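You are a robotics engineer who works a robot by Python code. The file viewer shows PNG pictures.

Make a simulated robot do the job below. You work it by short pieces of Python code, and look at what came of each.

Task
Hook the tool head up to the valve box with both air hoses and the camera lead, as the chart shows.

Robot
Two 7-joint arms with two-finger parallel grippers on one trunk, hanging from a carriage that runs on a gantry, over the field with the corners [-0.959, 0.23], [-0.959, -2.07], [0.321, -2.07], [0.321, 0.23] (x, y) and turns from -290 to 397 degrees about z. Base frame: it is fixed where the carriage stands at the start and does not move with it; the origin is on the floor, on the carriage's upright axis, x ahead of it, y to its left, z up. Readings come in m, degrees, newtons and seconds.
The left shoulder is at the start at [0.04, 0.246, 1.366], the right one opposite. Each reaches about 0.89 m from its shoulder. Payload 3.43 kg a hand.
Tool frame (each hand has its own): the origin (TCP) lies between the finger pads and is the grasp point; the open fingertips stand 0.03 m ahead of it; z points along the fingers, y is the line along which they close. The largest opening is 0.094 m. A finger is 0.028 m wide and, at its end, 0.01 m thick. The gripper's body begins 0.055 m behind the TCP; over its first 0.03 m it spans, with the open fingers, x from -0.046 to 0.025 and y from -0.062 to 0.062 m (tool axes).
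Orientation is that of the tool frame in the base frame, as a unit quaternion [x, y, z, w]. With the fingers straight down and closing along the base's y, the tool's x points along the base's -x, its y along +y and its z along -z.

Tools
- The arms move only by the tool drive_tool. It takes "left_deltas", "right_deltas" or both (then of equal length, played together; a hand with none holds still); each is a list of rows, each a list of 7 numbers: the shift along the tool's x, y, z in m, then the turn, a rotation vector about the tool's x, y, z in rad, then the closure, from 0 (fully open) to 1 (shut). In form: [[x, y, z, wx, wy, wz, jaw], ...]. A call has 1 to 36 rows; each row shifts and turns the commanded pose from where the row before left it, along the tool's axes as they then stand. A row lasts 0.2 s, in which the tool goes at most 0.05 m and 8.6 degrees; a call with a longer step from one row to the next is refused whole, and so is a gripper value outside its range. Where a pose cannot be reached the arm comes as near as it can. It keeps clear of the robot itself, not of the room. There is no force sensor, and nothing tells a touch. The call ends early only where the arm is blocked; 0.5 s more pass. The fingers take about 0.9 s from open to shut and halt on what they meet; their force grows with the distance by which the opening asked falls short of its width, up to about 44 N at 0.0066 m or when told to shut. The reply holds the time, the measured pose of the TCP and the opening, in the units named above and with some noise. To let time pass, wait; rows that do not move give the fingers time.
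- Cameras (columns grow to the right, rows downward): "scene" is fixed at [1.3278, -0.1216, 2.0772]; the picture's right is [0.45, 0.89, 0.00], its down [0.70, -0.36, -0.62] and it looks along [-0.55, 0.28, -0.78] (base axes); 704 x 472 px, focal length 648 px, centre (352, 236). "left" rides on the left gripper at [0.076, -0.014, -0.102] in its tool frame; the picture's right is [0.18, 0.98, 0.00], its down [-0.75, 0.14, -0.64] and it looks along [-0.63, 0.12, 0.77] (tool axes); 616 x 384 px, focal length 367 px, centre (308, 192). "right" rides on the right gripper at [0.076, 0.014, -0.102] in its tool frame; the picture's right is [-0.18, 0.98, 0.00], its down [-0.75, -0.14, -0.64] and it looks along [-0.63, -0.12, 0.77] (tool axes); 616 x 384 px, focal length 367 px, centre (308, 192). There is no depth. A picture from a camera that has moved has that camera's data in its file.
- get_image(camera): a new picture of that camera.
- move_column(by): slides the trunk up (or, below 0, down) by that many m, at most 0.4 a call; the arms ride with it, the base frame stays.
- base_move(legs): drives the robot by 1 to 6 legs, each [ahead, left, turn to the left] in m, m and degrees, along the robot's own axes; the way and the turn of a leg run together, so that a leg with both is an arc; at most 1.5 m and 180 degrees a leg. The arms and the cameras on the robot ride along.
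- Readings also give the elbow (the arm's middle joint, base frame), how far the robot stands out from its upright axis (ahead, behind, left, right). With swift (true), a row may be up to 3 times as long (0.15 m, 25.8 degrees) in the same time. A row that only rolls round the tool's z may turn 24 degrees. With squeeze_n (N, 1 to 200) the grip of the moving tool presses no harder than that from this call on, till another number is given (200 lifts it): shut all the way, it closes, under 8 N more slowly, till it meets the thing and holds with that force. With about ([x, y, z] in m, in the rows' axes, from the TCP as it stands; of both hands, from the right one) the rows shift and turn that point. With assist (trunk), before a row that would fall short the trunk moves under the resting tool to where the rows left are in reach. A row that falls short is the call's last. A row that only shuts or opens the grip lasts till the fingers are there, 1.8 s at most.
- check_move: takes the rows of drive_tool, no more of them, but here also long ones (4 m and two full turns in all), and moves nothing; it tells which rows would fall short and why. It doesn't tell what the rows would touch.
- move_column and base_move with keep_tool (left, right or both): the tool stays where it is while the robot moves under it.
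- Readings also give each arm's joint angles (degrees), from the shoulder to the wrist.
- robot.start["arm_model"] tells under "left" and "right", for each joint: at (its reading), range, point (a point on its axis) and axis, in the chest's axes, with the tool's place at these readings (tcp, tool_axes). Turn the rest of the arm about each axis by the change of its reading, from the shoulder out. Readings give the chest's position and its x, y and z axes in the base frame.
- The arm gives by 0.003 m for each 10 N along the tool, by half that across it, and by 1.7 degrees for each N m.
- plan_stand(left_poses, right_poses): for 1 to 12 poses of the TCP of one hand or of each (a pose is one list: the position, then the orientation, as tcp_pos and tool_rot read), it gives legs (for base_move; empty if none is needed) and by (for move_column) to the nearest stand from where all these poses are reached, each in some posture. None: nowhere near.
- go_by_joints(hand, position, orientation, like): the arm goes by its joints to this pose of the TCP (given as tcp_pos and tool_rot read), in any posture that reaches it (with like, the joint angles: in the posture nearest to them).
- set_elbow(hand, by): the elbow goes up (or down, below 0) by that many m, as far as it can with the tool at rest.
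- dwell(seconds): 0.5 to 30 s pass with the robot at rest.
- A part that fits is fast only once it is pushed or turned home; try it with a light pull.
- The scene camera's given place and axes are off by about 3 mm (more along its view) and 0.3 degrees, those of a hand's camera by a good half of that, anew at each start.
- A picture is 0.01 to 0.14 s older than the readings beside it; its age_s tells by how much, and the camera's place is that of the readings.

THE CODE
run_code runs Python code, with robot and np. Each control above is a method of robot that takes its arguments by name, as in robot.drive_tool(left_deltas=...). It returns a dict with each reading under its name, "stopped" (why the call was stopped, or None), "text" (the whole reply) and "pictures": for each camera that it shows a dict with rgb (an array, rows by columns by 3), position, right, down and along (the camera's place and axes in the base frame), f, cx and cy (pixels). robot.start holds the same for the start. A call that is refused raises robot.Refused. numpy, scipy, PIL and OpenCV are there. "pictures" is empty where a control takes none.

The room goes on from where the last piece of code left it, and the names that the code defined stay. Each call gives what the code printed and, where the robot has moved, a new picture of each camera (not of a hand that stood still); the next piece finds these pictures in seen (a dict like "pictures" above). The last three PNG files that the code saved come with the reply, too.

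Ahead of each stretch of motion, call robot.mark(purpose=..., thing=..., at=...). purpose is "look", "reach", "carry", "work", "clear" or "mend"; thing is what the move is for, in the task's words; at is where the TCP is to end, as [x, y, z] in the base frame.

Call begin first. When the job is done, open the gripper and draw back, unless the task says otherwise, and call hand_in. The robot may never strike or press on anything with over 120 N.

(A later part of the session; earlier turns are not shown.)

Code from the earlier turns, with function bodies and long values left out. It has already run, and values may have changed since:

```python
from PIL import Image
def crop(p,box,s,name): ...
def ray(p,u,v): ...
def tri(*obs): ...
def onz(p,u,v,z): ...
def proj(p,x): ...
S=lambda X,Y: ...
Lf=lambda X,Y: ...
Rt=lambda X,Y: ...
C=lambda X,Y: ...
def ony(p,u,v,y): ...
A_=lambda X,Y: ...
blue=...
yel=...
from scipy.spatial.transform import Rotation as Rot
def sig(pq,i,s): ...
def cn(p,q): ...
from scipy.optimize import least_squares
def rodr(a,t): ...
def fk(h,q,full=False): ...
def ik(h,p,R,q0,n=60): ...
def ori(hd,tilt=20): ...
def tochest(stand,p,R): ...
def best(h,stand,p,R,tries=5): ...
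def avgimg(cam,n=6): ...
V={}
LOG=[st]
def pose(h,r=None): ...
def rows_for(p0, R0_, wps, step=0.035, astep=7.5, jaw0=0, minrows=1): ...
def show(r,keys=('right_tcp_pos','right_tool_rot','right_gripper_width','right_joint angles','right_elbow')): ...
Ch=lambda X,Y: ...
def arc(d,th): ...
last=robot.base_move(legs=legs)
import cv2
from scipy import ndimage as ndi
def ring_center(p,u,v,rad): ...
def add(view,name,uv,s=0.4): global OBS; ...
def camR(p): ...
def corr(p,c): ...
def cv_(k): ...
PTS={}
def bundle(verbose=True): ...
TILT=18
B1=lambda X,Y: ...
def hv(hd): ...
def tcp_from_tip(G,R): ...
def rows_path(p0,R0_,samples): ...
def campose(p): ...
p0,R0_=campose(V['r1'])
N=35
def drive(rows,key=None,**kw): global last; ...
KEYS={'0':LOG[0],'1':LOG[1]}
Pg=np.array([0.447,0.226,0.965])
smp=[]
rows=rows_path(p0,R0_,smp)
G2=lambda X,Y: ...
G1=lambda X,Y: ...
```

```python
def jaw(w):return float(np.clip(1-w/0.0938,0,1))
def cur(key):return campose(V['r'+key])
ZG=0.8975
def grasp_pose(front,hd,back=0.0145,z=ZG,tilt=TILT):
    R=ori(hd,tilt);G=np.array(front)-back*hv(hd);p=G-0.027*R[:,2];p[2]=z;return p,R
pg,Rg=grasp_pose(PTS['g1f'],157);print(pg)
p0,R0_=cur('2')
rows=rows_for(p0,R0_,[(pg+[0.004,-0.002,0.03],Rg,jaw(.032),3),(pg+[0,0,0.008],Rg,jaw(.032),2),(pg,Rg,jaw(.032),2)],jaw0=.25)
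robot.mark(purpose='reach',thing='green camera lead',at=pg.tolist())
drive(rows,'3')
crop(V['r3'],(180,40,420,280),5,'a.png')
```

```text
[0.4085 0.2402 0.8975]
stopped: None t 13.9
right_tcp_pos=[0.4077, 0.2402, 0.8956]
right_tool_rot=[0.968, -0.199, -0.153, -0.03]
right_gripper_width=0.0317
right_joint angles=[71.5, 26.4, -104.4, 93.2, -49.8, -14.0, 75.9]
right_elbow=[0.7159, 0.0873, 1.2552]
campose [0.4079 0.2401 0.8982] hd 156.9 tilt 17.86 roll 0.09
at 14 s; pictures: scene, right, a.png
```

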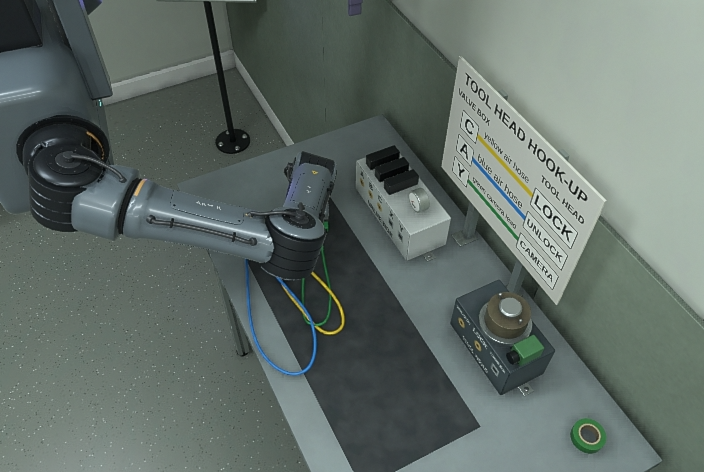

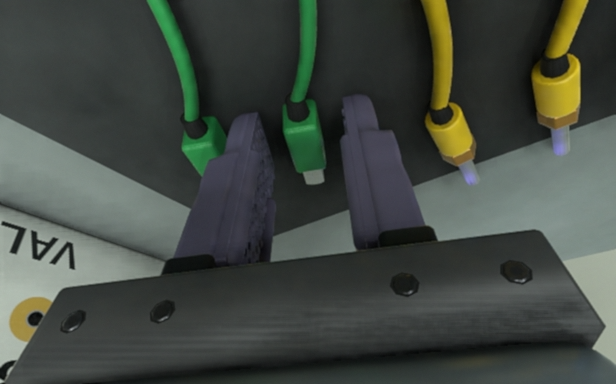

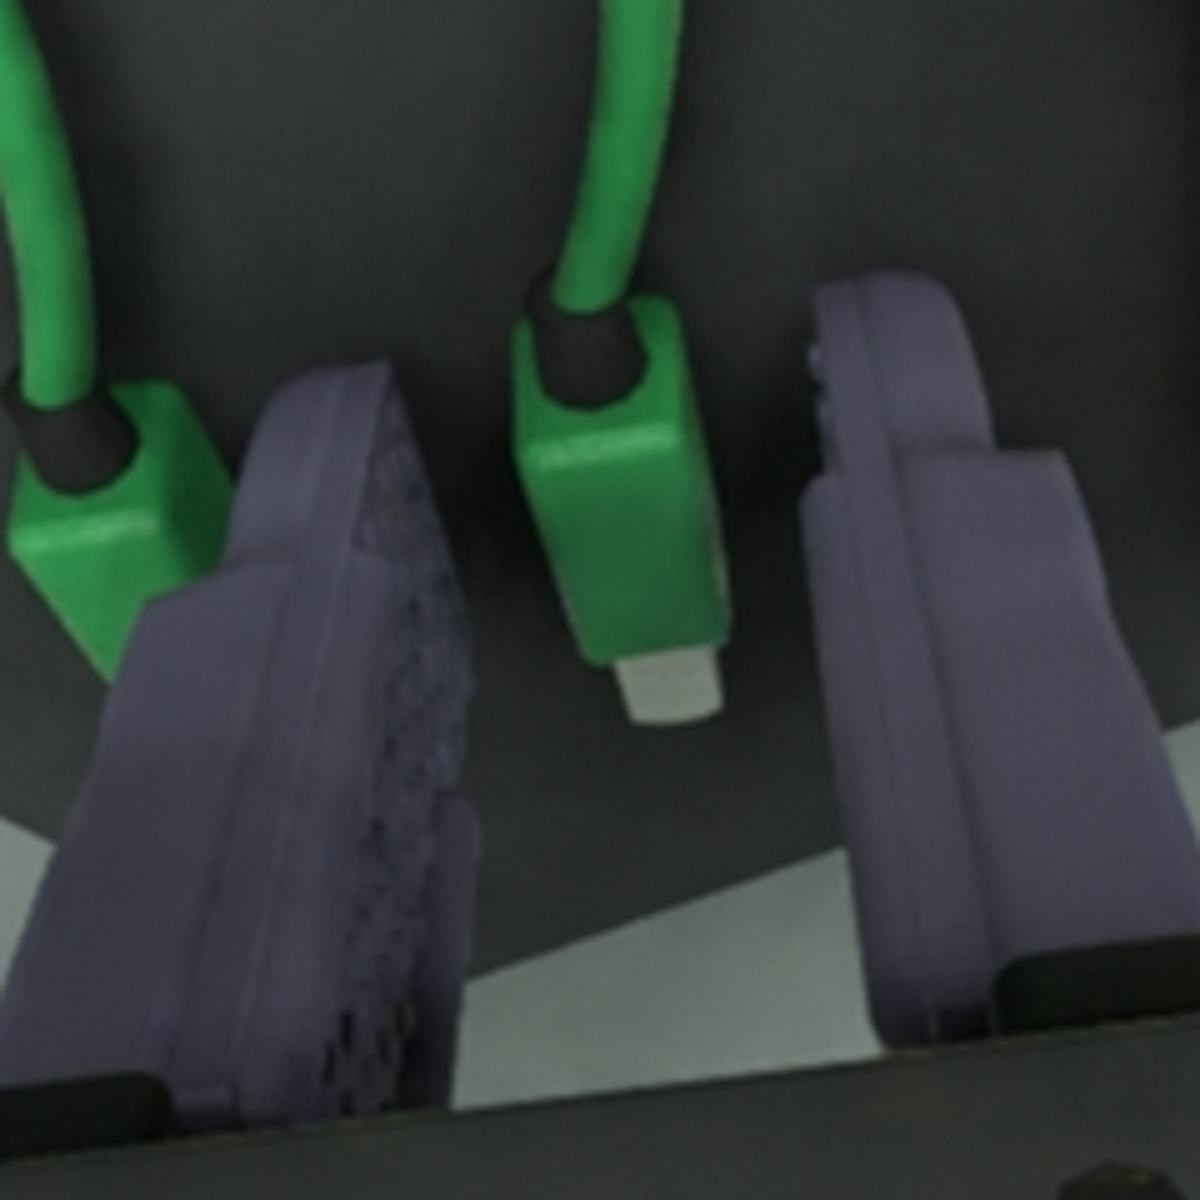

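```python
G3=lambda X,Y:(180+X/5,40+Y/5)
add('r3','g1r',G3(603,448),.5);add('r3','g1f',G3(660,655),.5);add('r3','g1t',G3(678,719),.6);add('r3','g2r',G3(85,533),.6)
def dark_center(p,u,v,rad):
    im=p['rgb'].astype(float).mean(2);H,W=im.shape
    yy,xx=np.mgrid[:H,:W];m=((xx+.5-u)**2+(yy+.5-v)**2)<rad**2
    lo,hi=im[m].min(),np.percentile(im[m],75);w=np.clip((hi-0.25*(hi-lo)-im)/(0.5*(hi-lo)),0,1)*m
    return float((w*(xx+.5)).sum()/w.sum()),float((w*(yy+.5)).sum()/w.sum())
print(dark_center(V['r2'],43,204.4,10),dark_center(V['r2'],111.1,230.9,8))
crop(V['r3'],(0,280,80,360),8,'a.png');crop(V['r3'],(410,40,600,200),6,'b.png')
bundle()
c3=cv_('r3');p3,R3=cur('3')
for q in [(387,360),(470,625)]:
    o,d=ray(c3,*G3(*q));o=R3.T@(o-p3);d=R3.T@d;x=o+d*(-0.0159-o[1])/d[1];print(x,p3+R3@x)
for q in [(530,322),(675,295)]:print(onz(c3,*G3(*q),0.865))
```

```text
(42.958288190682566, 204.48805305847557) (111.1840633258923, 230.8947604752008)
s [ 1.69 -0.97  3.28] [ 0.173  0.234 -0.136] sd [2.91 2.81 5.4 ] [0.106 0.111 0.139]
l [-0.51 -0.06 -0.97] [-0.006 -0.023 -0.007] sd [1.37 1.41 2.29] [0.134 0.132 0.153]
r [ 0.87  0.52 -0.13] [0.158 0.102 0.042] sd [0.31 1.08 1.17] [0.058 0.078 0.076]
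finger [0.0129 0.0266]
A [0.3665 0.4041 0.9175] [0.6 0.8 1.6]
B [0.4112 0.404  0.9173] [0.6 0.6 1.3]
C [0.456  0.404  0.9173] [0.6 0.7 1.3]
CAM [0.9312 0.4046 0.9159] [1.8 1.4 2.1]
LOCK [0.8709 0.4044 0.9163] [1.4 1.2 1.7]
UN [0.8108 0.4042 0.9165] [1.2 1.1 1.6]
X [0.5108 0.4037 0.9172] [1.  1.3 2.2]
Y [0.5557 0.4038 0.9169] [1.1 1.3 2.1]
g1f [0.3878 0.249  0.881 ] [0.6 0.4 1.4]
g1r [0.4126 0.2382 0.8817] [0.6 0.4 1.4]
g1t [0.3745 0.2553 0.8779] [0.8 0.5 1.4]
g2f [0.4031 0.286  0.8798] [0.7 0.6 1.4]
g2r [0.4284 0.2743 0.8818] [0.6 0.6 1.4]
g2t [0.3904 0.2923 0.8772] [0.8 0.7 1.5]
hBL [0.7774 0.4058 0.8647] [1.4 1.4 2.2]
hBR [0.9634 0.4064 0.8622] [1.9 1.5 2.2]
hTL [0.7782 0.406  0.959 ] [1.3 1.3 2. ]
hTR [0.9638 0.4069 0.9589] [1.9 1.4 1.9]
mFL [0.3221 0.3337 0.864 ] [0.9 0.7 1.4]
mFR [1.     0.3328 0.864 ] [1.9 1.5 1.4]
vBL [0.3338 0.4036 0.8665] [1.1 1.7 3.1]
vBR [0.5892 0.4047 0.8659] [1.1 1.3 2.1]
vTL [0.3317 0.4069 0.9598] [0.9 1.6 2.5]
vTR [0.59   0.4066 0.9582] [1.1 1.2 2. ]
rms 0.5096163390630706 []
fing [ 0.9515 -0.1103  0.6121 -0.8229 -0.9412  0.724  -0.4334  2.6516]
[ 0.0147 -0.0159  0.0239] [0.4203 0.2521 0.871 ]
[-0.011  -0.0159  0.0248] [0.3975 0.2618 0.878 ]
[0.4123 0.2443 0.865 ]
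[0.4079 0.2336 0.865 ]
at 14 s; pictures: a.png, b.png
```

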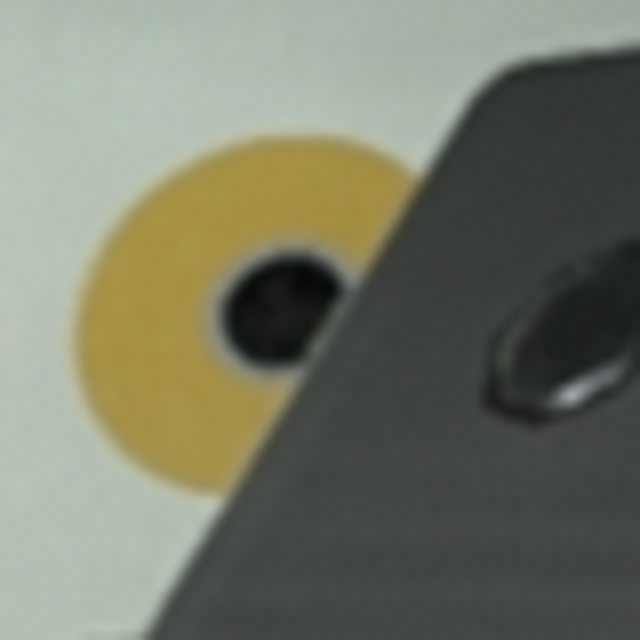

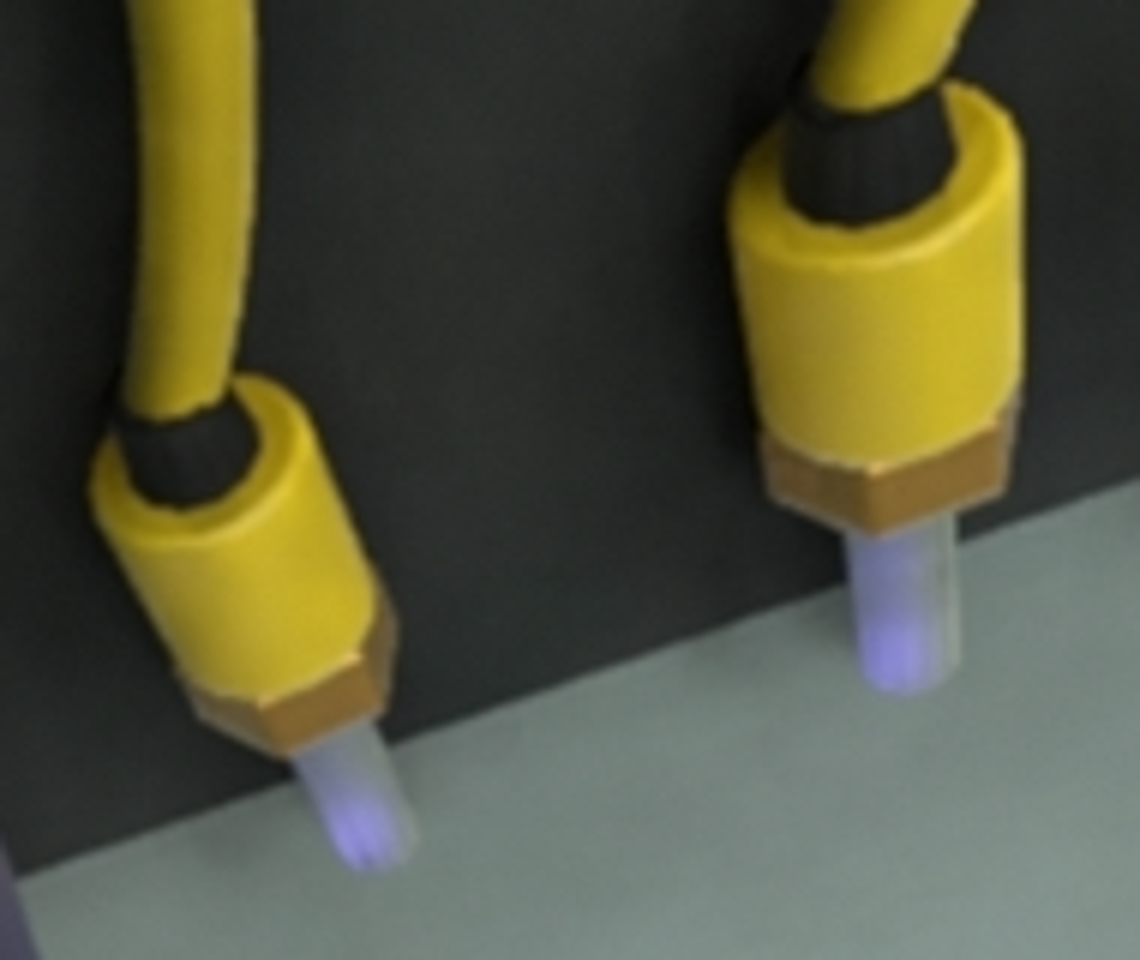

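```python
cs=cv_('s0')
for c,pts in (('y',yel),('b',blue)):
    print(c,np.array([onz(cs,*C(*q)[1:],0.869)[:2] for q in pts]).round(3).tolist())
c3=cv_('r3')
for q in [(442,90),(441,60),(436,20),(557,50),(566,20),(573,2)]:print(onz(c3,*q,0.870))
p0,R0_=cur('3')
robot.mark(purpose='reach',thing='green camera lead',at=(p0-[0,0,.0015]).tolist())
rows=rows_for(p0,R0_,[(p0-[0,0,.0015],R0_,jaw(.026),1)],jaw0=jaw(.032))+[[0,0,0,0,0,0,1]]
drive(rows,'4')
crop(V['r4'],(230,70,390,220),7,'a.png')
```

```text
y [[0.375, 0.155], [0.449, 0.129], [0.525, 0.121], [0.592, 0.127], [0.65, 0.14], [0.685, 0.162], [0.681, 0.192], [0.645, 0.21], [0.588, 0.209], [0.499, 0.187], [0.428, 0.182], [0.375, 0.195]]
b [[0.379, 0.087], [0.441, 0.068], [0.526, 0.038], [0.593, 0.018], [0.66, 0.014], [0.71, 0.03], [0.738, 0.056], [0.738, 0.089], [0.703, 0.118], [0.649, 0.138], [0.591, 0.136], [0.522, 0.122], [0.447, 0.114], [0.377, 0.125]]
[0.3876 0.1907 0.87  ]
[0.4014 0.1872 0.87  ]
[0.4171 0.1842 0.87  ]
[0.3818 0.1531 0.87  ]
[0.393  0.1501 0.87  ]
[0.3986 0.1481 0.87  ]
stopped: None t 14.7
right_tcp_pos=[0.408, 0.2414, 0.8966]
right_tool_rot=[0.968, -0.199, -0.153, -0.03]
right_gripper_width=0.0117
right_joint angles=[71.4, 26.4, -104.4, 93.0, -49.7, -14.0, 75.7]
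right_elbow=[0.7159, 0.0873, 1.2552]
campose [0.409  0.2401 0.8967] hd 156.74 tilt 17.99 roll 0.01
at 15 s; pictures: scene, right, a.png
```

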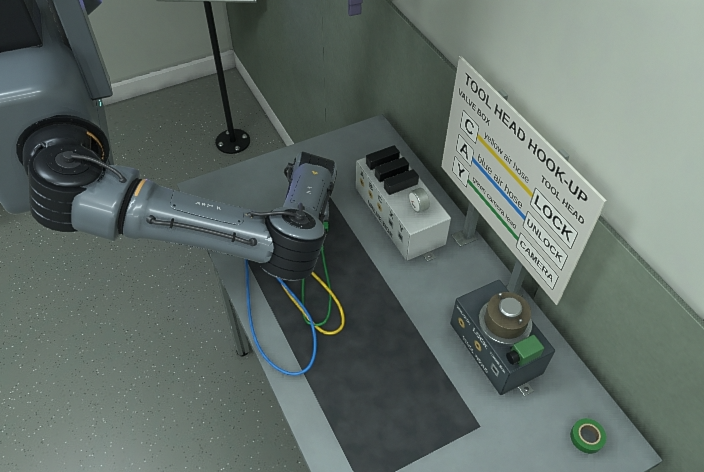

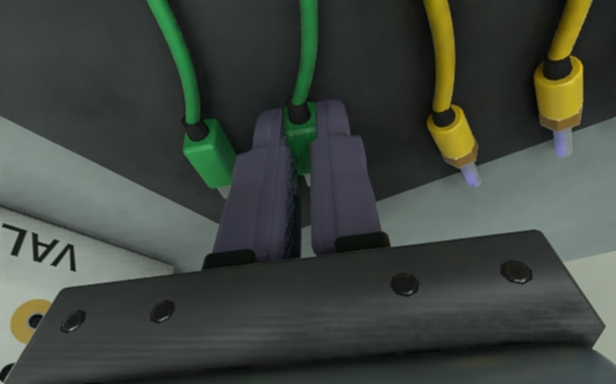

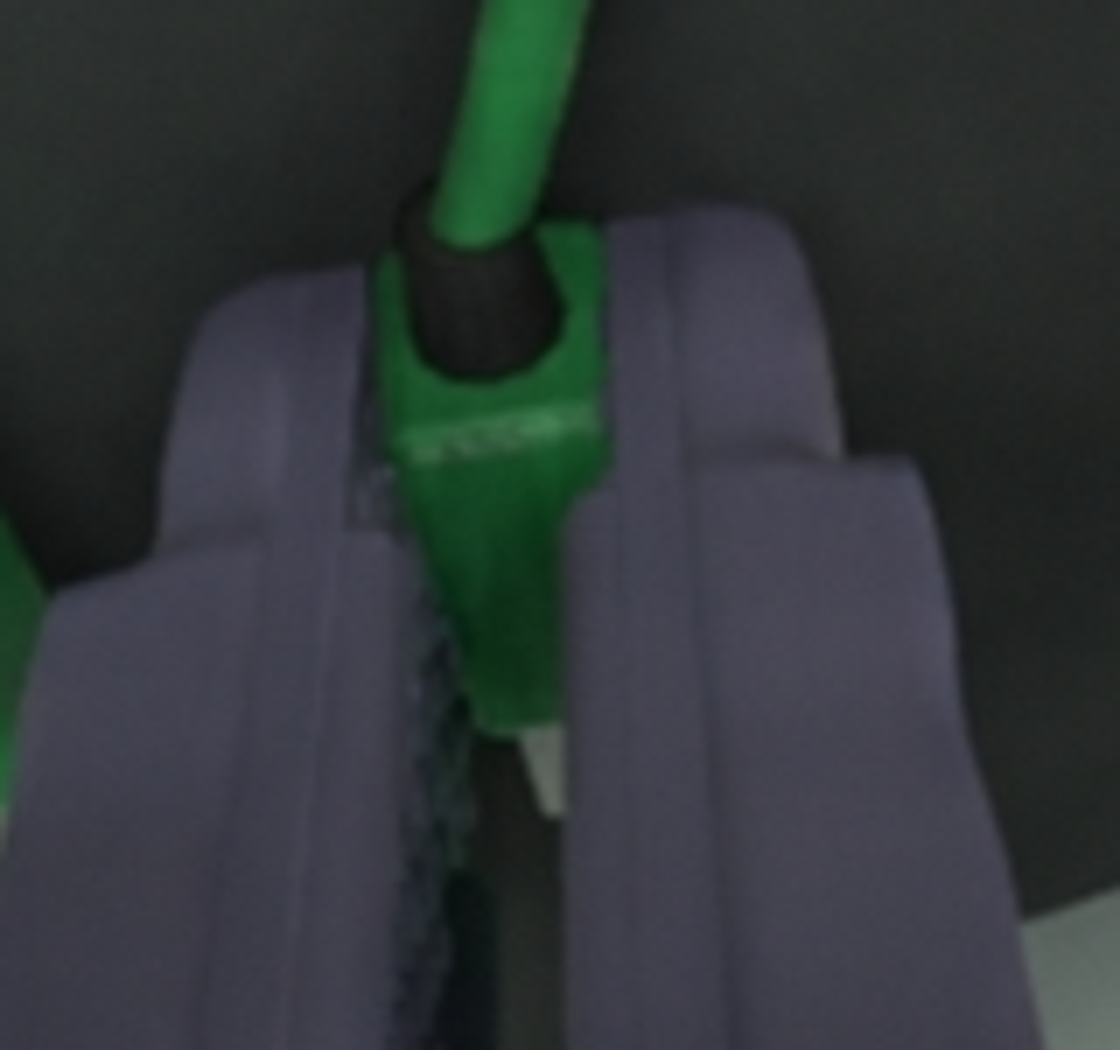

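```python
p0,R0_=cur('4')
pt=np.array([0.4345,0.1565,0.8975]);Rt_=ori(168,TILT)
wps=[(p0+[0.002,-0.002,0.02],R0_,1,1),(np.array([0.414,0.215,0.930]),ori(160,TILT),1,1),(np.array([0.424,0.18,0.932]),ori(164,TILT),1,1),(np.array([0.432,0.157,0.922]),Rt_,1,1),(pt+[0,0,0.008],Rt_,1,1),(pt,Rt_,1,1)]
rows=rows_for(p0,R0_,wps,jaw0=1,step=0.04)
robot.mark(purpose='carry',thing='green camera lead (off the yellow hose that it pins)',at=pt.tolist())
drive(rows,'5')
crop(V['r5'],(100,0,520,260),3,'a.png');crop(V['s5'],(220,190,370,390),5,'b.png')
```

```text
stopped: None t 16.3
right_tcp_pos=[0.4338, 0.158, 0.8947]
right_tool_rot=[0.982, -0.102, -0.156, -0.016]
right_gripper_width=0.0117
right_joint angles=[71.0, 35.7, -108.5, 108.0, -47.7, -17.7, 67.5]
right_elbow=[0.7651, 0.0586, 1.2646]
campose [0.4345 0.1571 0.8962] hd 168.14 tilt 18.05 roll -0.07
at 16 s; pictures: scene, right, a.png, b.png
```

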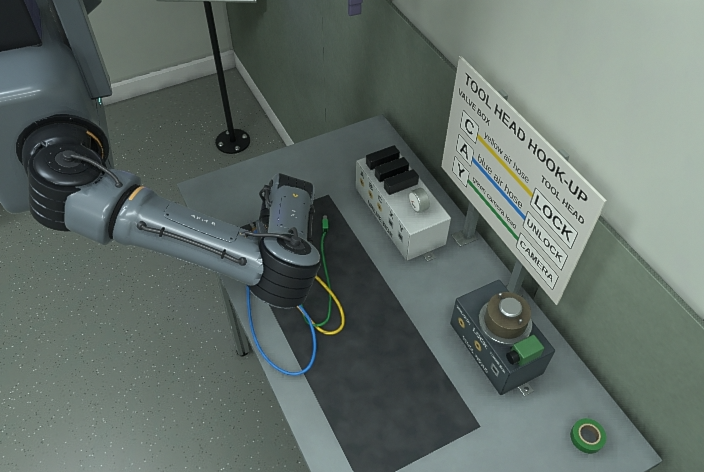

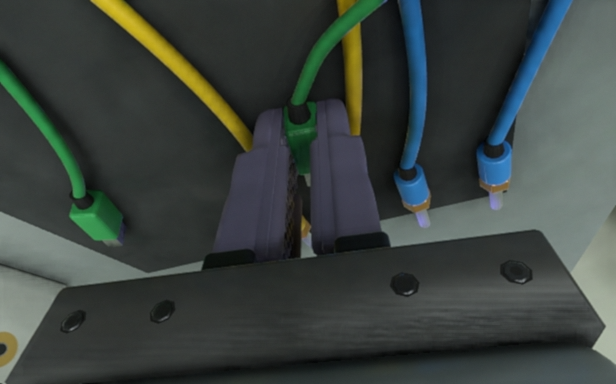

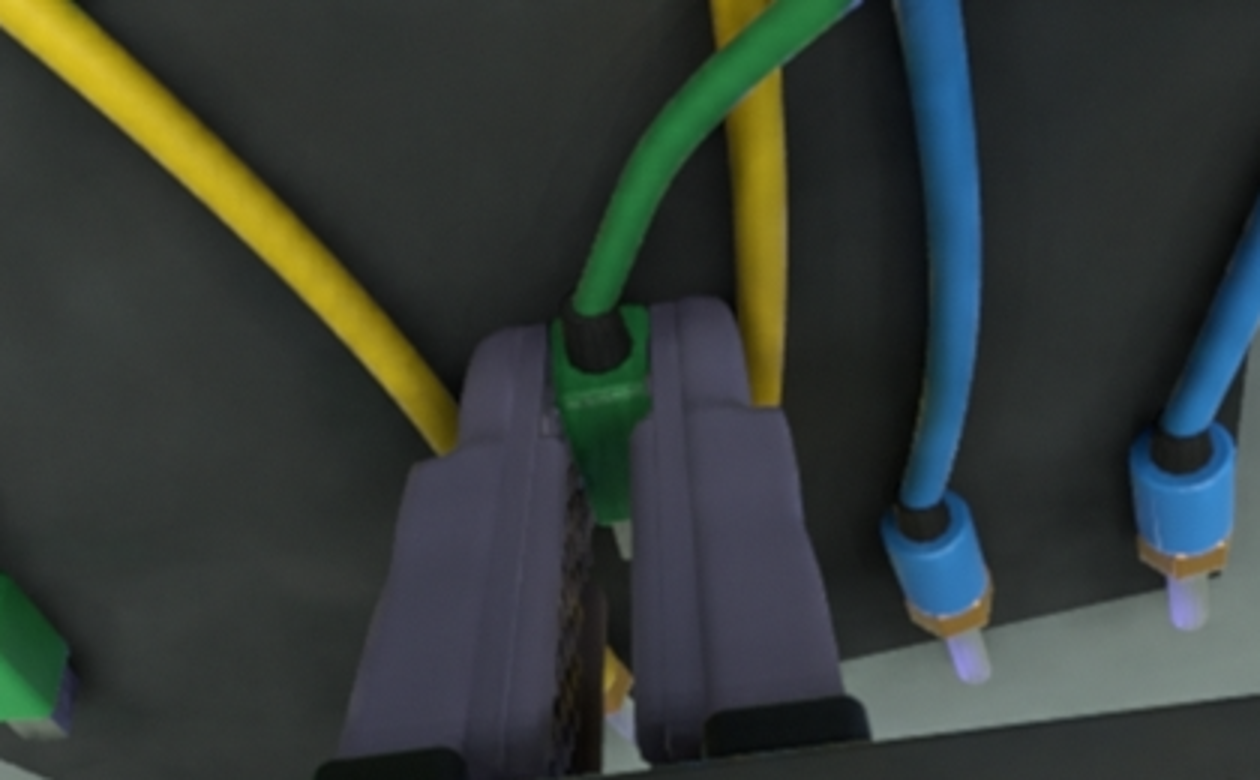

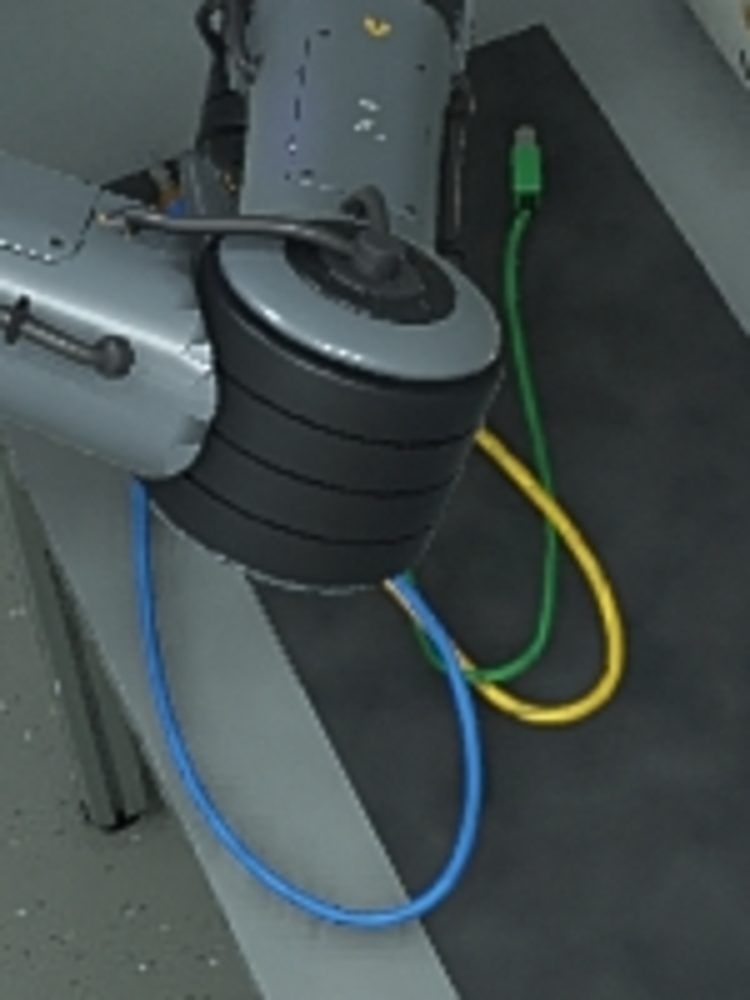

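```python
c3=cv_('r3');H3=lambda X,Y:(410+X/6,40+Y/6)
for n,qs in dict(y2=[(203,462),(380,845)],y1=[(878,180),(908,660)]).items():
    P=[onz(c3,*H3(*q),0.8745) for q in qs];d=P[1]-P[0];print(n,P,np.linalg.norm(d),np.degrees(np.arctan2(d[1],d[0])))
p0,R0_=cur('5')
robot.mark(purpose='clear',thing='green camera lead',at=(p0+[0,0,.035]).tolist())
drive([[0,0,0,0,0,0,jaw(.0205)]]+rows_for(p0,R0_,[(p0+[0.001,0,.012],R0_,jaw(.0205),1),(p0+[-0.002,0.002,.036],R0_,jaw(.022),1)],jaw0=jaw(.0205))[:0])
pn=np.array([0.392,0.1915,0.932])
robot.mark(purpose='reach',thing='yellow air hose',at=pn.tolist())
drive(rows_for(p0,R0_,[(p0+[0.001,0,.012],R0_,jaw(.0205),1),(p0+[-0.003,0.003,.034],ori(170,TILT),jaw(.022),1),(np.array([0.412,0.178,0.938]),ori(174,TILT),jaw(.03),1),(pn,ori(178,TILT),jaw(.032),1)],jaw0=jaw(.0205)),'6')
crop(V['r6'],(180,0,460,240),4.5,'a.png');crop(V['s6'],(220,190,370,390),5,'b.png')
```

```text
y2 [array([0.3782, 0.1939, 0.8745]), array([0.3233, 0.1945, 0.8745])] 0.0548582340059619 179.3309502770144
y1 [array([0.3776, 0.1552, 0.8745]), array([0.3241, 0.156 , 0.8745])] 0.0535274195398069 179.22618137486944
stopped: None t 17.0
right_tcp_pos=[0.4339, 0.1581, 0.8947]
right_tool_rot=[0.982, -0.102, -0.156, -0.016]
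right_gripper_width=0.0206
right_joint angles=[70.9, 35.7, -108.5, 108.0, -47.7, -17.7, 67.5]
right_elbow=[0.7651, 0.0586, 1.2646]
stopped: None t 18.9
right_tcp_pos=[0.392, 0.191, 0.9322]
right_tool_rot=[0.987, -0.018, -0.158, -0.001]
right_gripper_width=0.0317
right_joint angles=[76.3, 27.4, -106.1, 102.6, -53.5, -9.3, 64.6]
right_elbow=[0.7206, 0.09, 1.2826]
campose [0.3921 0.1909 0.9325] hd 177.89 tilt 18.31 roll 0.23
at 19 s; pictures: scene, right, a.png, b.png
```

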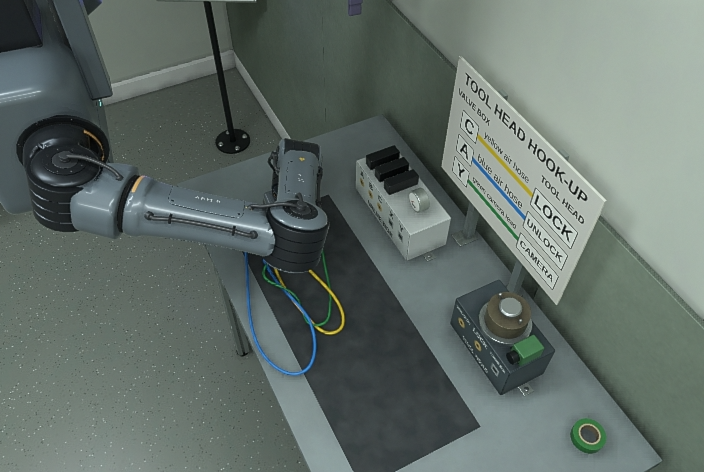

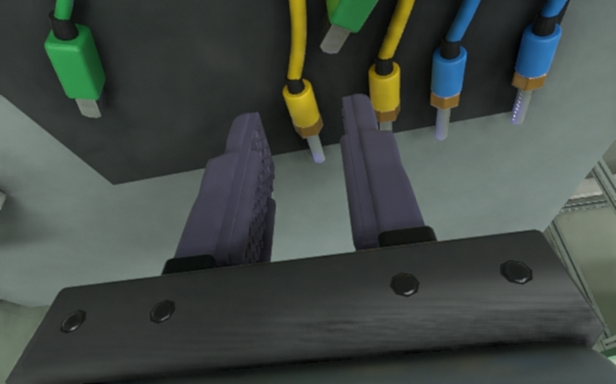

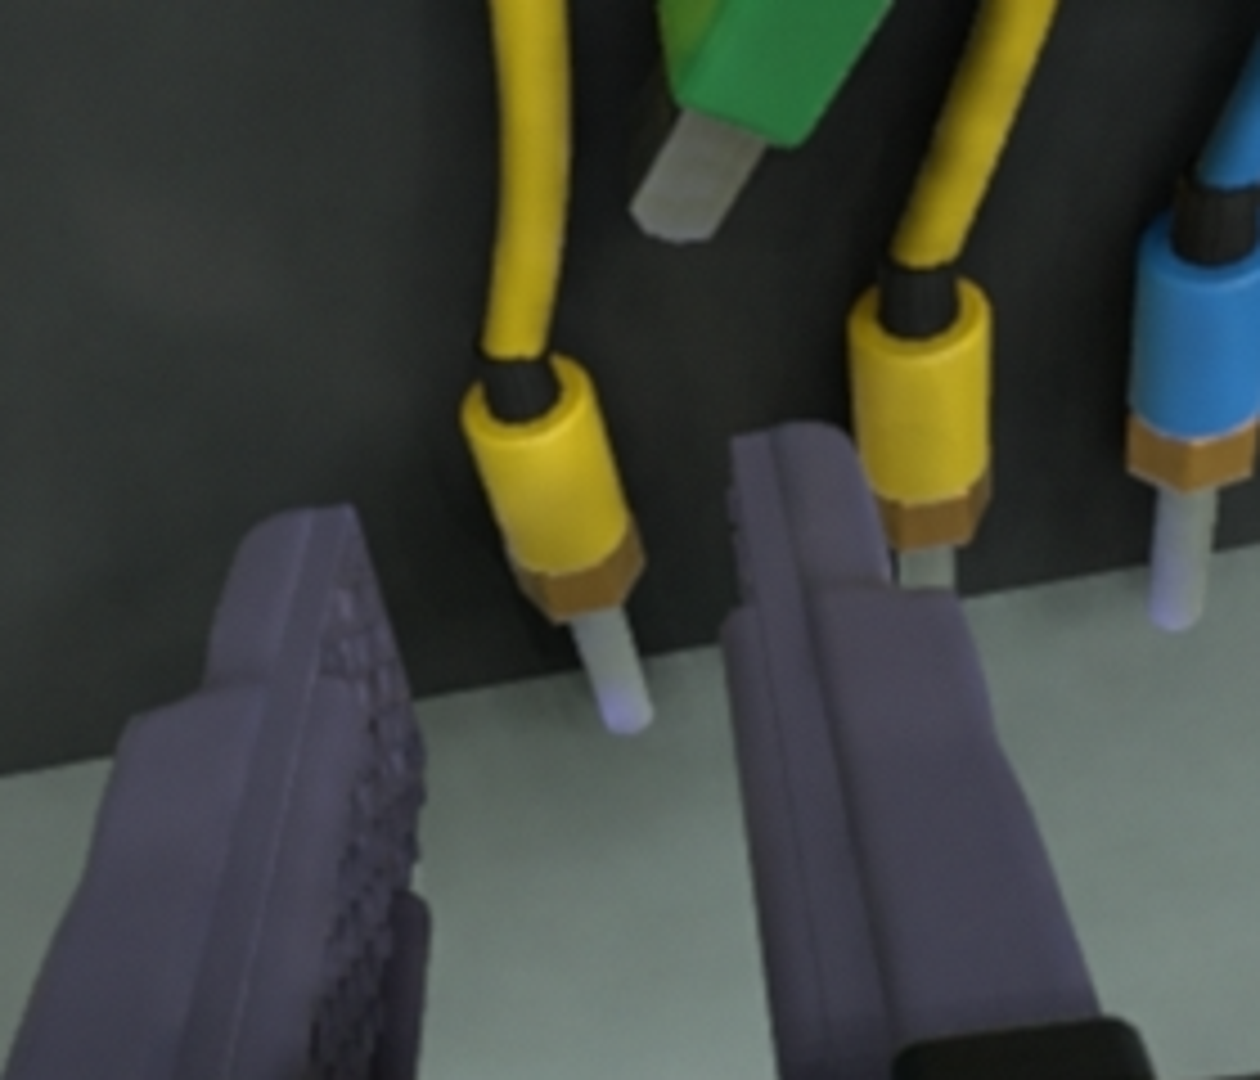

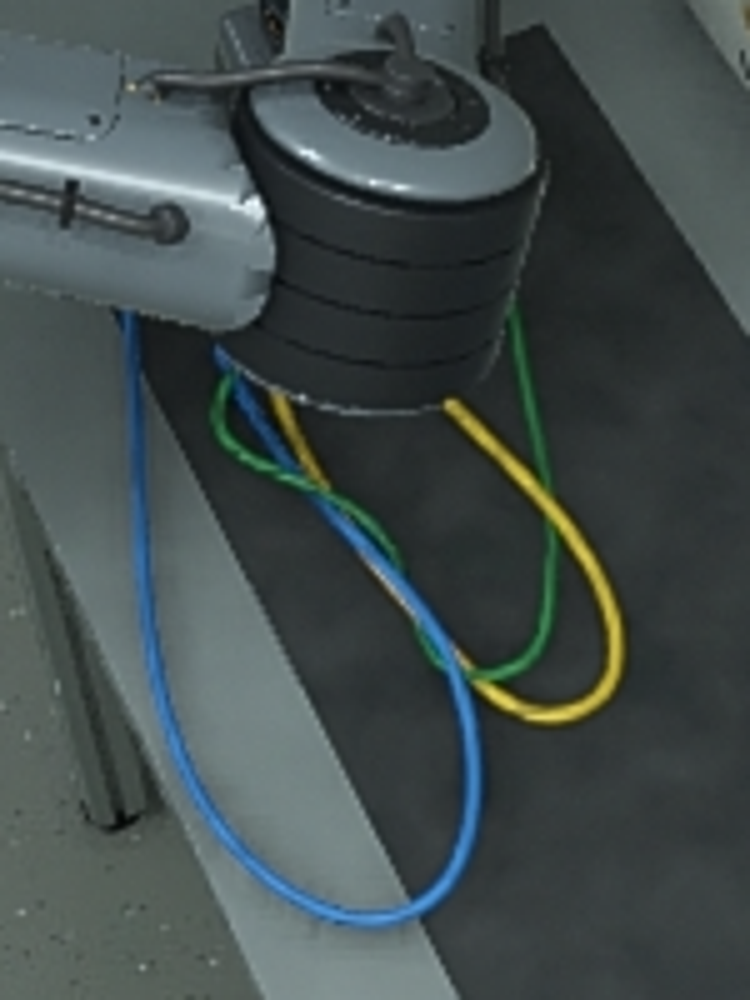

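```python
from PIL import ImageDraw
def projN(p,X):
    q=np.asarray(X)-p['position'];a=q@p['along']
    return np.stack([p['cx']+p['f']*(q@p['right'])/a,p['cy']+p['f']*(q@p['down'])/a],-1)
def frame(hd,pitch=0,roll=0):
    a=np.array([np.cos(np.radians(hd))*np.cos(np.radians(pitch)),np.sin(np.radians(hd))*np.cos(np.radians(pitch)),np.sin(np.radians(pitch))])
    l=np.cross([0,0,1],a);l/=np.linalg.norm(l);u=np.cross(a,l);return np.c_[a,l,u]@Rot.from_euler('x',roll,degrees=True).as_matrix()
# hose plug: origin at centre of the body's rear face, x along the axis. shape = Rb,Lb,Lh,Rn,Lt
HS=np.array([0.008,0.024,0.030,0.003,0.055])
def hose_contour(cam,o,F,sh):
    Rb,Lb,Lh,Rn,Lt=sh;c=F.T@(cam['position']-o);ph=np.arctan2(c[2],c[1]);D=np.hypot(c[1],c[2]);P=[];T=[];tag=[]
    for r,s0,s1,t,n in((Rb,0.003,Lb-0.003,'b',8),(Rn,Lh+0.013,Lt-0.002,'n',7)):
        for sg in(1,-1):
            a=ph+sg*np.arccos(r/D)
            for s in np.linspace(s0,s1,n):P.append([s,r*np.cos(a),r*np.sin(a)]);T.append([1,0,0]);tag.append(t)
    def circ(s,r,angs,t):
        for a in ph+np.radians(angs):P.append([s,r*np.cos(a),r*np.sin(a)]);T.append([0,-np.sin(a),np.cos(a)]);tag.append(t)
    circ(0,Rb,[95,105,115,125,-95,-105,-115,-125],'r')
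    circ(Lb,Rb,np.linspace(-55,55,9),'f')
    circ(Lt,Rn,np.linspace(-60,60,9),'t')
    return o+np.array(P)@F.T,np.array(T)@F.T,np.array(tag)
def edge_search(img,uv,nrm,rng=3.0):
    ts=np.arange(-rng-1,rng+1.01,0.25);out=[];tg=np.stack([-nrm[:,1],nrm[:,0]],1)
    prof=0
    for k in(-.7,0,.7):
        pts=uv[:,None]+ts[None,:,None]*nrm[:,None]+k*tg[:,None]
        prof=prof+np.stack([ndi.map_coordinates(img[...,c],[pts[...,1]-.5,pts[...,0]-.5],order=3,mode='nearest',prefilter=False) for c in range(3)],-1)/3
    g=np.linalg.norm(prof[:,4:]-prof[:,:-4],axis=-1);tt=ts[2:-2]
    i=np.clip(np.argmax(g*np.exp(-.5*(tt/(1.3*rng))**2),1),1,len(tt)-2);r=np.arange(len(uv))
    a,b,c=g[r,i-1],g[r,i],g[r,i+1];off=np.clip(np.where(np.abs(a-2*b+c)>1e-6,.5*(a-c)/(a-2*b+c+1e-12),0),-1,1)
    return tt[i]+off*.25,b
def fimg(k):return V[k]['rgb'].astype(float)
def fingermask(k):
    im=cv2.GaussianBlur(fimg(k),(0,0),1.0);R_,G_,B_=im[...,0],im[...,1],im[...,2]
    m=(B_-G_>6)&(R_-G_>-4)&(im.max(2)<135);m=ndi.binary_opening(m,iterations=2)
    lab,n=ndi.label(m);sz=ndi.sum(m,lab,range(1,n+1));m=np.isin(lab,1+np.where(sz>800)[0]);m=ndi.binary_closing(m,iterations=3)
    yy,xx=np.mgrid[:384,:616];m|=(yy>290-(xx-60)*(60/480.)-3)&(xx>20)
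    return ndi.binary_dilation(m,iterations=2)
def rapid(contour,x0,items,iters=5,rng0=4,prior=None,ming=5,xs=None):
    # items: list of (view key, extra); contour(x,cam,extra)->P,T,tag
    x=np.array(x0,float);ims={k:fimg(k) for k,_ in items};mk={k:fingermask(k) for k,_ in items};cams={k:cv_(k) for k,_ in items}
    for it in range(iters):
        M=[]
        for k,e in items:
            P,T,tag=contour(x,cams[k],e);uv=projN(cams[k],P);t=projN(cams[k],P+1e-4*T)-uv;t/=np.linalg.norm(t,axis=1)[:,None];n=np.stack([t[:,1],-t[:,0]],1)
            d,g=edge_search(ims[k],uv,n,max(1.5,rng0*0.65**it));q=uv+d[:,None]*n
            ok=(uv[:,0]>2)&(uv[:,0]<613)&(uv[:,1]>2)&(uv[:,1]<381)&(g>ming);iu=np.clip(uv.astype(int),0,[615,383]);ok&=~mk[k][iu[:,1],iu[:,0]]
            M.append((k,e,q,n,ok,tag))
        def f(x):
            r=[((projN(cams[k],contour(x,cams[k],e)[0])-q)*n).sum(1)[ok]/0.3 for k,e,q,n,ok,_ in M]
            if prior:r.append(prior(x))
            return np.concatenate(r)
        s=least_squares(f,x,loss='cauchy',f_scale=1.5,x_scale='jac');x=s.x
    sd=np.sqrt(np.diag(np.linalg.pinv(s.jac.T@s.jac)))
    return x,sd,M,np.median(np.abs(s.fun))*.3
def overlay(items,name,s=8,half=45):
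    # items: (view, points3d, found2d or None)
    tiles=[]
    for k,P,q in items:
        uv=projN(cv_(k),P);c=np.round((uv.min(0)+uv.max(0))/2).astype(int);box=(c[0]-half,c[1]-half,c[0]+half,c[1]+half)
        im=Image.fromarray(V[k]['rgb']).crop(box).resize((2*half*s,2*half*s),Image.BICUBIC);dr=ImageDraw.Draw(im)
        for a in (uv-box[:2])*s:dr.ellipse([a[0]-2,a[1]-2,a[0]+2,a[1]+2],fill='red')
        if q is not None:
            for a in (q-box[:2])*s:dr.ellipse([a[0]-1.5,a[1]-1.5,a[0]+1.5,a[1]+1.5],fill='cyan')
        dr.text((4,4),k,fill='white');tiles.append(im)
    nc=min(3,len(tiles));nr=-(-len(tiles)//nc);W=tiles[0].width;o=Image.new('RGB',(W*nc,W*nr))
    for i,t in enumerate(tiles):o.paste(t,(i%nc*W,i//nc*W))
    o.save(name)
add('r6','mFL',(113.3,184.3),.5)
def hc(x,cam,e):
    y=x[5+5*e:10+5*e];return hose_contour(cam,y[:3],frame(y[3],y[4]),x[:5])
items=[('r3',0),('r4',0),('r6',0),('r2',1),('r3',1),('r4',1),('r6',1)]
x,sd,M,md=rapid(hc,np.r_[HS,.3782,.1939,.8745,179.3,0,.3776,.1552,.8745,179.2,0],items,iters=7,rng0=4,prior=lambda x:np.array([x[9]/1.0,x[14]/1.0]))
print(x,sd,md)
overlay([(k,hc(x,cv_(k),e)[0],q[ok]) for k,e,q,n,ok,_ in M if k!='r4']+[('r4',hc(x,cv_('r4'),0)[0],None)],'a.png',s=4,half=58)
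```

```text
code24:46: RuntimeWarning: invalid value encountered in divide
  P,T,tag=contour(x,cams[k],e);uv=projN(cams[k],P);t=projN(cams[k],P+1e-4*T)-uv;t/=np.linalg.norm(t,axis=1)[:,None];n=np.stack([t[:,1],-t[:,0]],1)
code24:55: RuntimeWarning: invalid value encountered in sqrt
  sd=np.sqrt(np.diag(np.linalg.pinv(s.jac.T@s.jac)))
[       0.0071        0.0256 -4828410.3671        0.0031        0.0541        0.376         0.1944        0.8726      179.8845        0.2815        0.3756
        0.155         0.8725      179.8182       -0.0621] [0.     0.0001    nan 0.0001 0.0002 0.0004 0.     0.0003 0.0244 0.1972 0.0002 0.     0.0002 0.0251 0.0902] 0.46568431596469395
at 19 s; pictures: a.png
```

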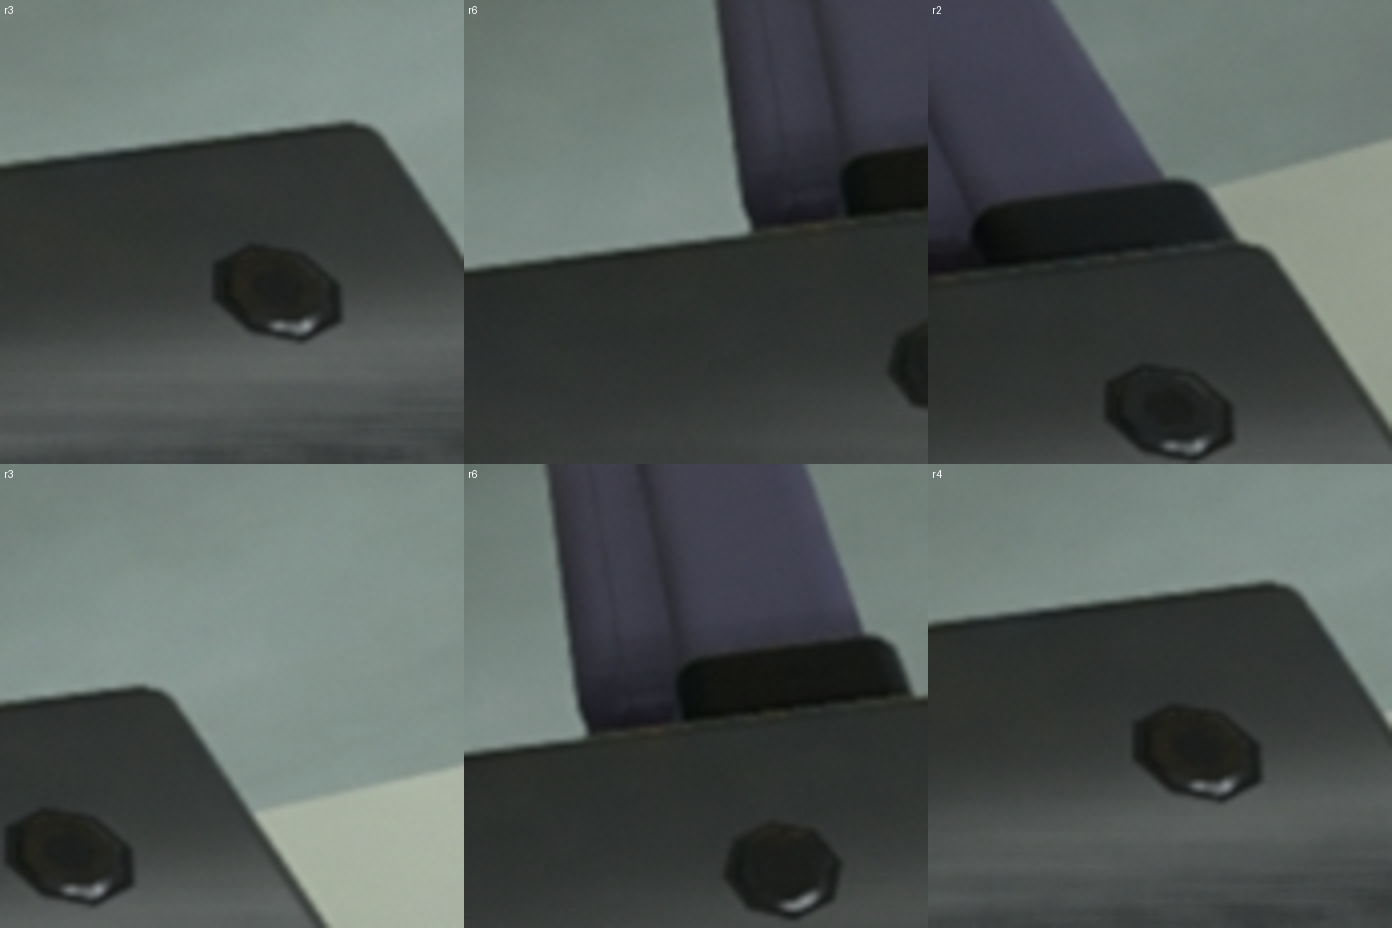

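```python
x,sd,M,md=rapid(hc,np.r_[.0072,.024,.030,.003,.054,.377,.1942,.8735,179.5,0,.3765,.1552,.8735,179.5,0],items,iters=7,rng0=4,prior=lambda x:np.array([x[9]/1.0,x[14]/1.0,(x[2]-.03)/.0001]))
print(x,sd,md)
overlay([(k,hc(x,cv_(k),e)[0],q[ok]) for k,e,q,n,ok,_ in M if k!='r4']+[('r4',hc(x,cv_('r4'),0)[0],None)],'a.png',s=4,half=58)
```

```text
[  0.0071   0.0255   0.03     0.0031   0.054    0.3758   0.1944   0.8725 179.9411   0.2669   0.3759   0.155    0.8726 179.8714   0.0428] [0.     0.0002 0.0001 0.     0.0004 0.0004 0.     0.0004 0.065  0.406  0.0003 0.0001 0.0002 0.111  0.3799] 0.29736608657475094
at 19 s; pictures: a.png
```

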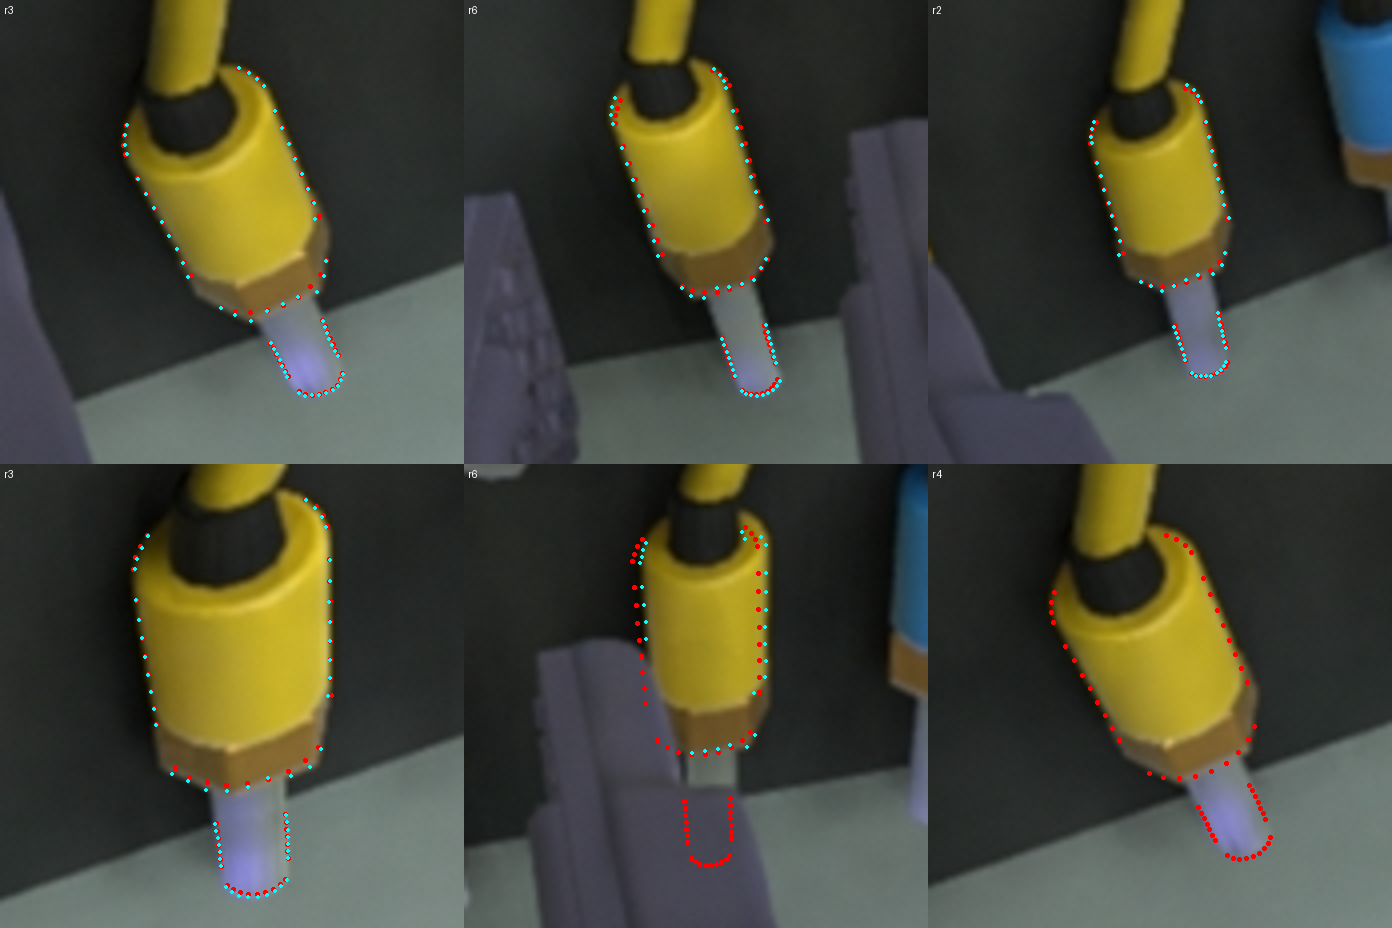

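```python
HS=x[:5].copy()
def hc1(y,cam,e):return hose_contour(cam,np.r_[y[:2],0.8725],frame(y[2],0),HS)
for k,y0 in (('r3',[.3758,.1944,180]),('r4',[.3758,.1944,180]),('r6',[.3758,.1944,180]),('r3',[.3758,.155,180]),('r4',[.3758,.155,180]),('r6',[.3758,.154,180]),('r2',[.3758,.155,180]),('r2',[.3758,.1235,182]),('r5',[.3768,.1235,182]),('r6',[.3768,.1235,182]),('r5',[.3785,.085,184]),('r6',[.3785,.085,184])):
    y,sd,M,md=rapid(hc1,y0,[(k,0)],iters=7,rng0=6);print(k,y,round(md,2))
for k in '0123456':
    p_,R_=cur(k);pr,Rr=pose('right',KEYS[k]);print(k,(R_.T@(pr-p_)*1e3).round(1),np.degrees(Rot.from_matrix(R_.T@Rr).as_rotvec()).round(2),V['r'+k]['age_s'])
```

```text
r3 [  0.3755   0.1944 179.8679] 0.14
r4 [  0.3765   0.1941 179.6449] 0.15
r6 [  0.3752   0.1949 180.5624] 0.25
r3 [  0.3749   0.155  179.8822] 0.16
r4 [  0.376    0.155  179.8862] 0.15
r6 [  0.3764   0.1539 179.2662] 0.16
r2 [  0.3759   0.155  179.7308] 0.13
r2 [  0.3768   0.1259 183.0759] 0.14
r5 [  0.3798   0.1249 181.031 ] 0.25
r6 [  0.3764   0.125  181.4262] 0.26
r5 [  0.3817   0.0872 183.2023] 0.28
r6 [  0.3788   0.0872 184.1564] 0.31
0 [0.  0.2 1.2] [ 0.04  0.01 -0.02] 0.032
1 [ 0.6  1.  -0.1] [-0.04 -0.01  0.02] 0.036
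2 [-0.4 -0.8  1.6] [-0.    0.08 -0.03] 0.034
3 [0.6 0.  2.6] [-0.04 -0.07  0.13] 0.031
4 [-1.3 -0.8  0.6] [-0.16  0.06 -0.  ] 0.046
5 [-0.4 -0.7  1.7] [-0.09  0.    0.02] 0.026
6 [ 0.  -0.1  0.3] [ 0.    0.12 -0.06] 0.037
at 19 s; pictures: none, as the robot has not moved
```

```python
print(last['pictures']['right']['position'],V['r6']['position'],seen['right']['position'])
ZH=0.8957
pg,Rg=grasp_pose([0.3757-0.0255,0.1947,0],180.2,back=0.0135,z=ZH);print(pg)
p0,R0_=cur('6');p0=(2*p0+pose('right')[0]+[0,0,.001]+2*pn)/5
rows=rows_for(p0,R0_,[(pg+[0.001,0,0.02],Rg,jaw(.029),1),(pg+[0,0,0.007],Rg,jaw(.029),1),(pg,Rg,jaw(.029),1)],jaw0=jaw(.032))
robot.mark(purpose='reach',thing='yellow air hose',at=pg.tolist())
drive(rows,'7')
y,sd,M,md=rapid(hc1,[.3758,.1944,180],[('r7',0)],iters=7,rng0=6);print(y,md)
crop(V['r7'],(220,70,400,230),7,'a.png')
```

```text
Traceback (most recent call last):
  File "code27", line 2, in <module>
    print(last['pictures']['right']['position'],V['r6']['position'],seen['right']['position'])
          ~~~~~~~~~~~~~~~~^^^^^^^^^
KeyError: 'right'
at 19 s; pictures: none, as the robot has not moved
```

```python
print(V['r6']['position'],seen['right']['position'])
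ZH=0.8957
pg,Rg=grasp_pose([0.3757-0.0255,0.1947,0],180.2,back=0.0135,z=ZH);print(pg)
p0,R0_=cur('6');p0=(2*p0+pose('right')[0]+[0,0,.001]+2*pn)/5
rows=rows_for(p0,R0_,[(pg+[0.001,0,0.02],Rg,jaw(.029),1),(pg+[0,0,0.007],Rg,jaw(.029),1),(pg,Rg,jaw(.029),1)],jaw0=jaw(.032))
robot.mark(purpose='reach',thing='yellow air hose',at=pg.tolist())
drive(rows,'7')
y,sd,M,md=rapid(hc1,[.3758,.1944,180],[('r7',0)],iters=7,rng0=6);print(y,md)
crop(V['r7'],(220,70,400,230),7,'a.png')
```

```text
[0.4957 0.1734 1.0055] [0.4957 0.1734 1.0055]
[0.372  0.1948 0.8957]
stopped: None t 19.9
right_tcp_pos=[0.3713, 0.1951, 0.8948]
right_tool_rot=[0.988, 0.004, -0.153, 0.001]
right_gripper_width=0.0288
right_joint angles=[72.8, 22.1, -107.6, 95.4, -51.3, -9.8, 60.2]
right_elbow=[0.6959, 0.0986, 1.2591]
campose [0.3709 0.1952 0.8957] hd -179.6 tilt 17.57 roll -0.06
[  0.3748   0.1951 180.4975] 0.26582825142779315
at 20 s; pictures: scene, right, a.png
```

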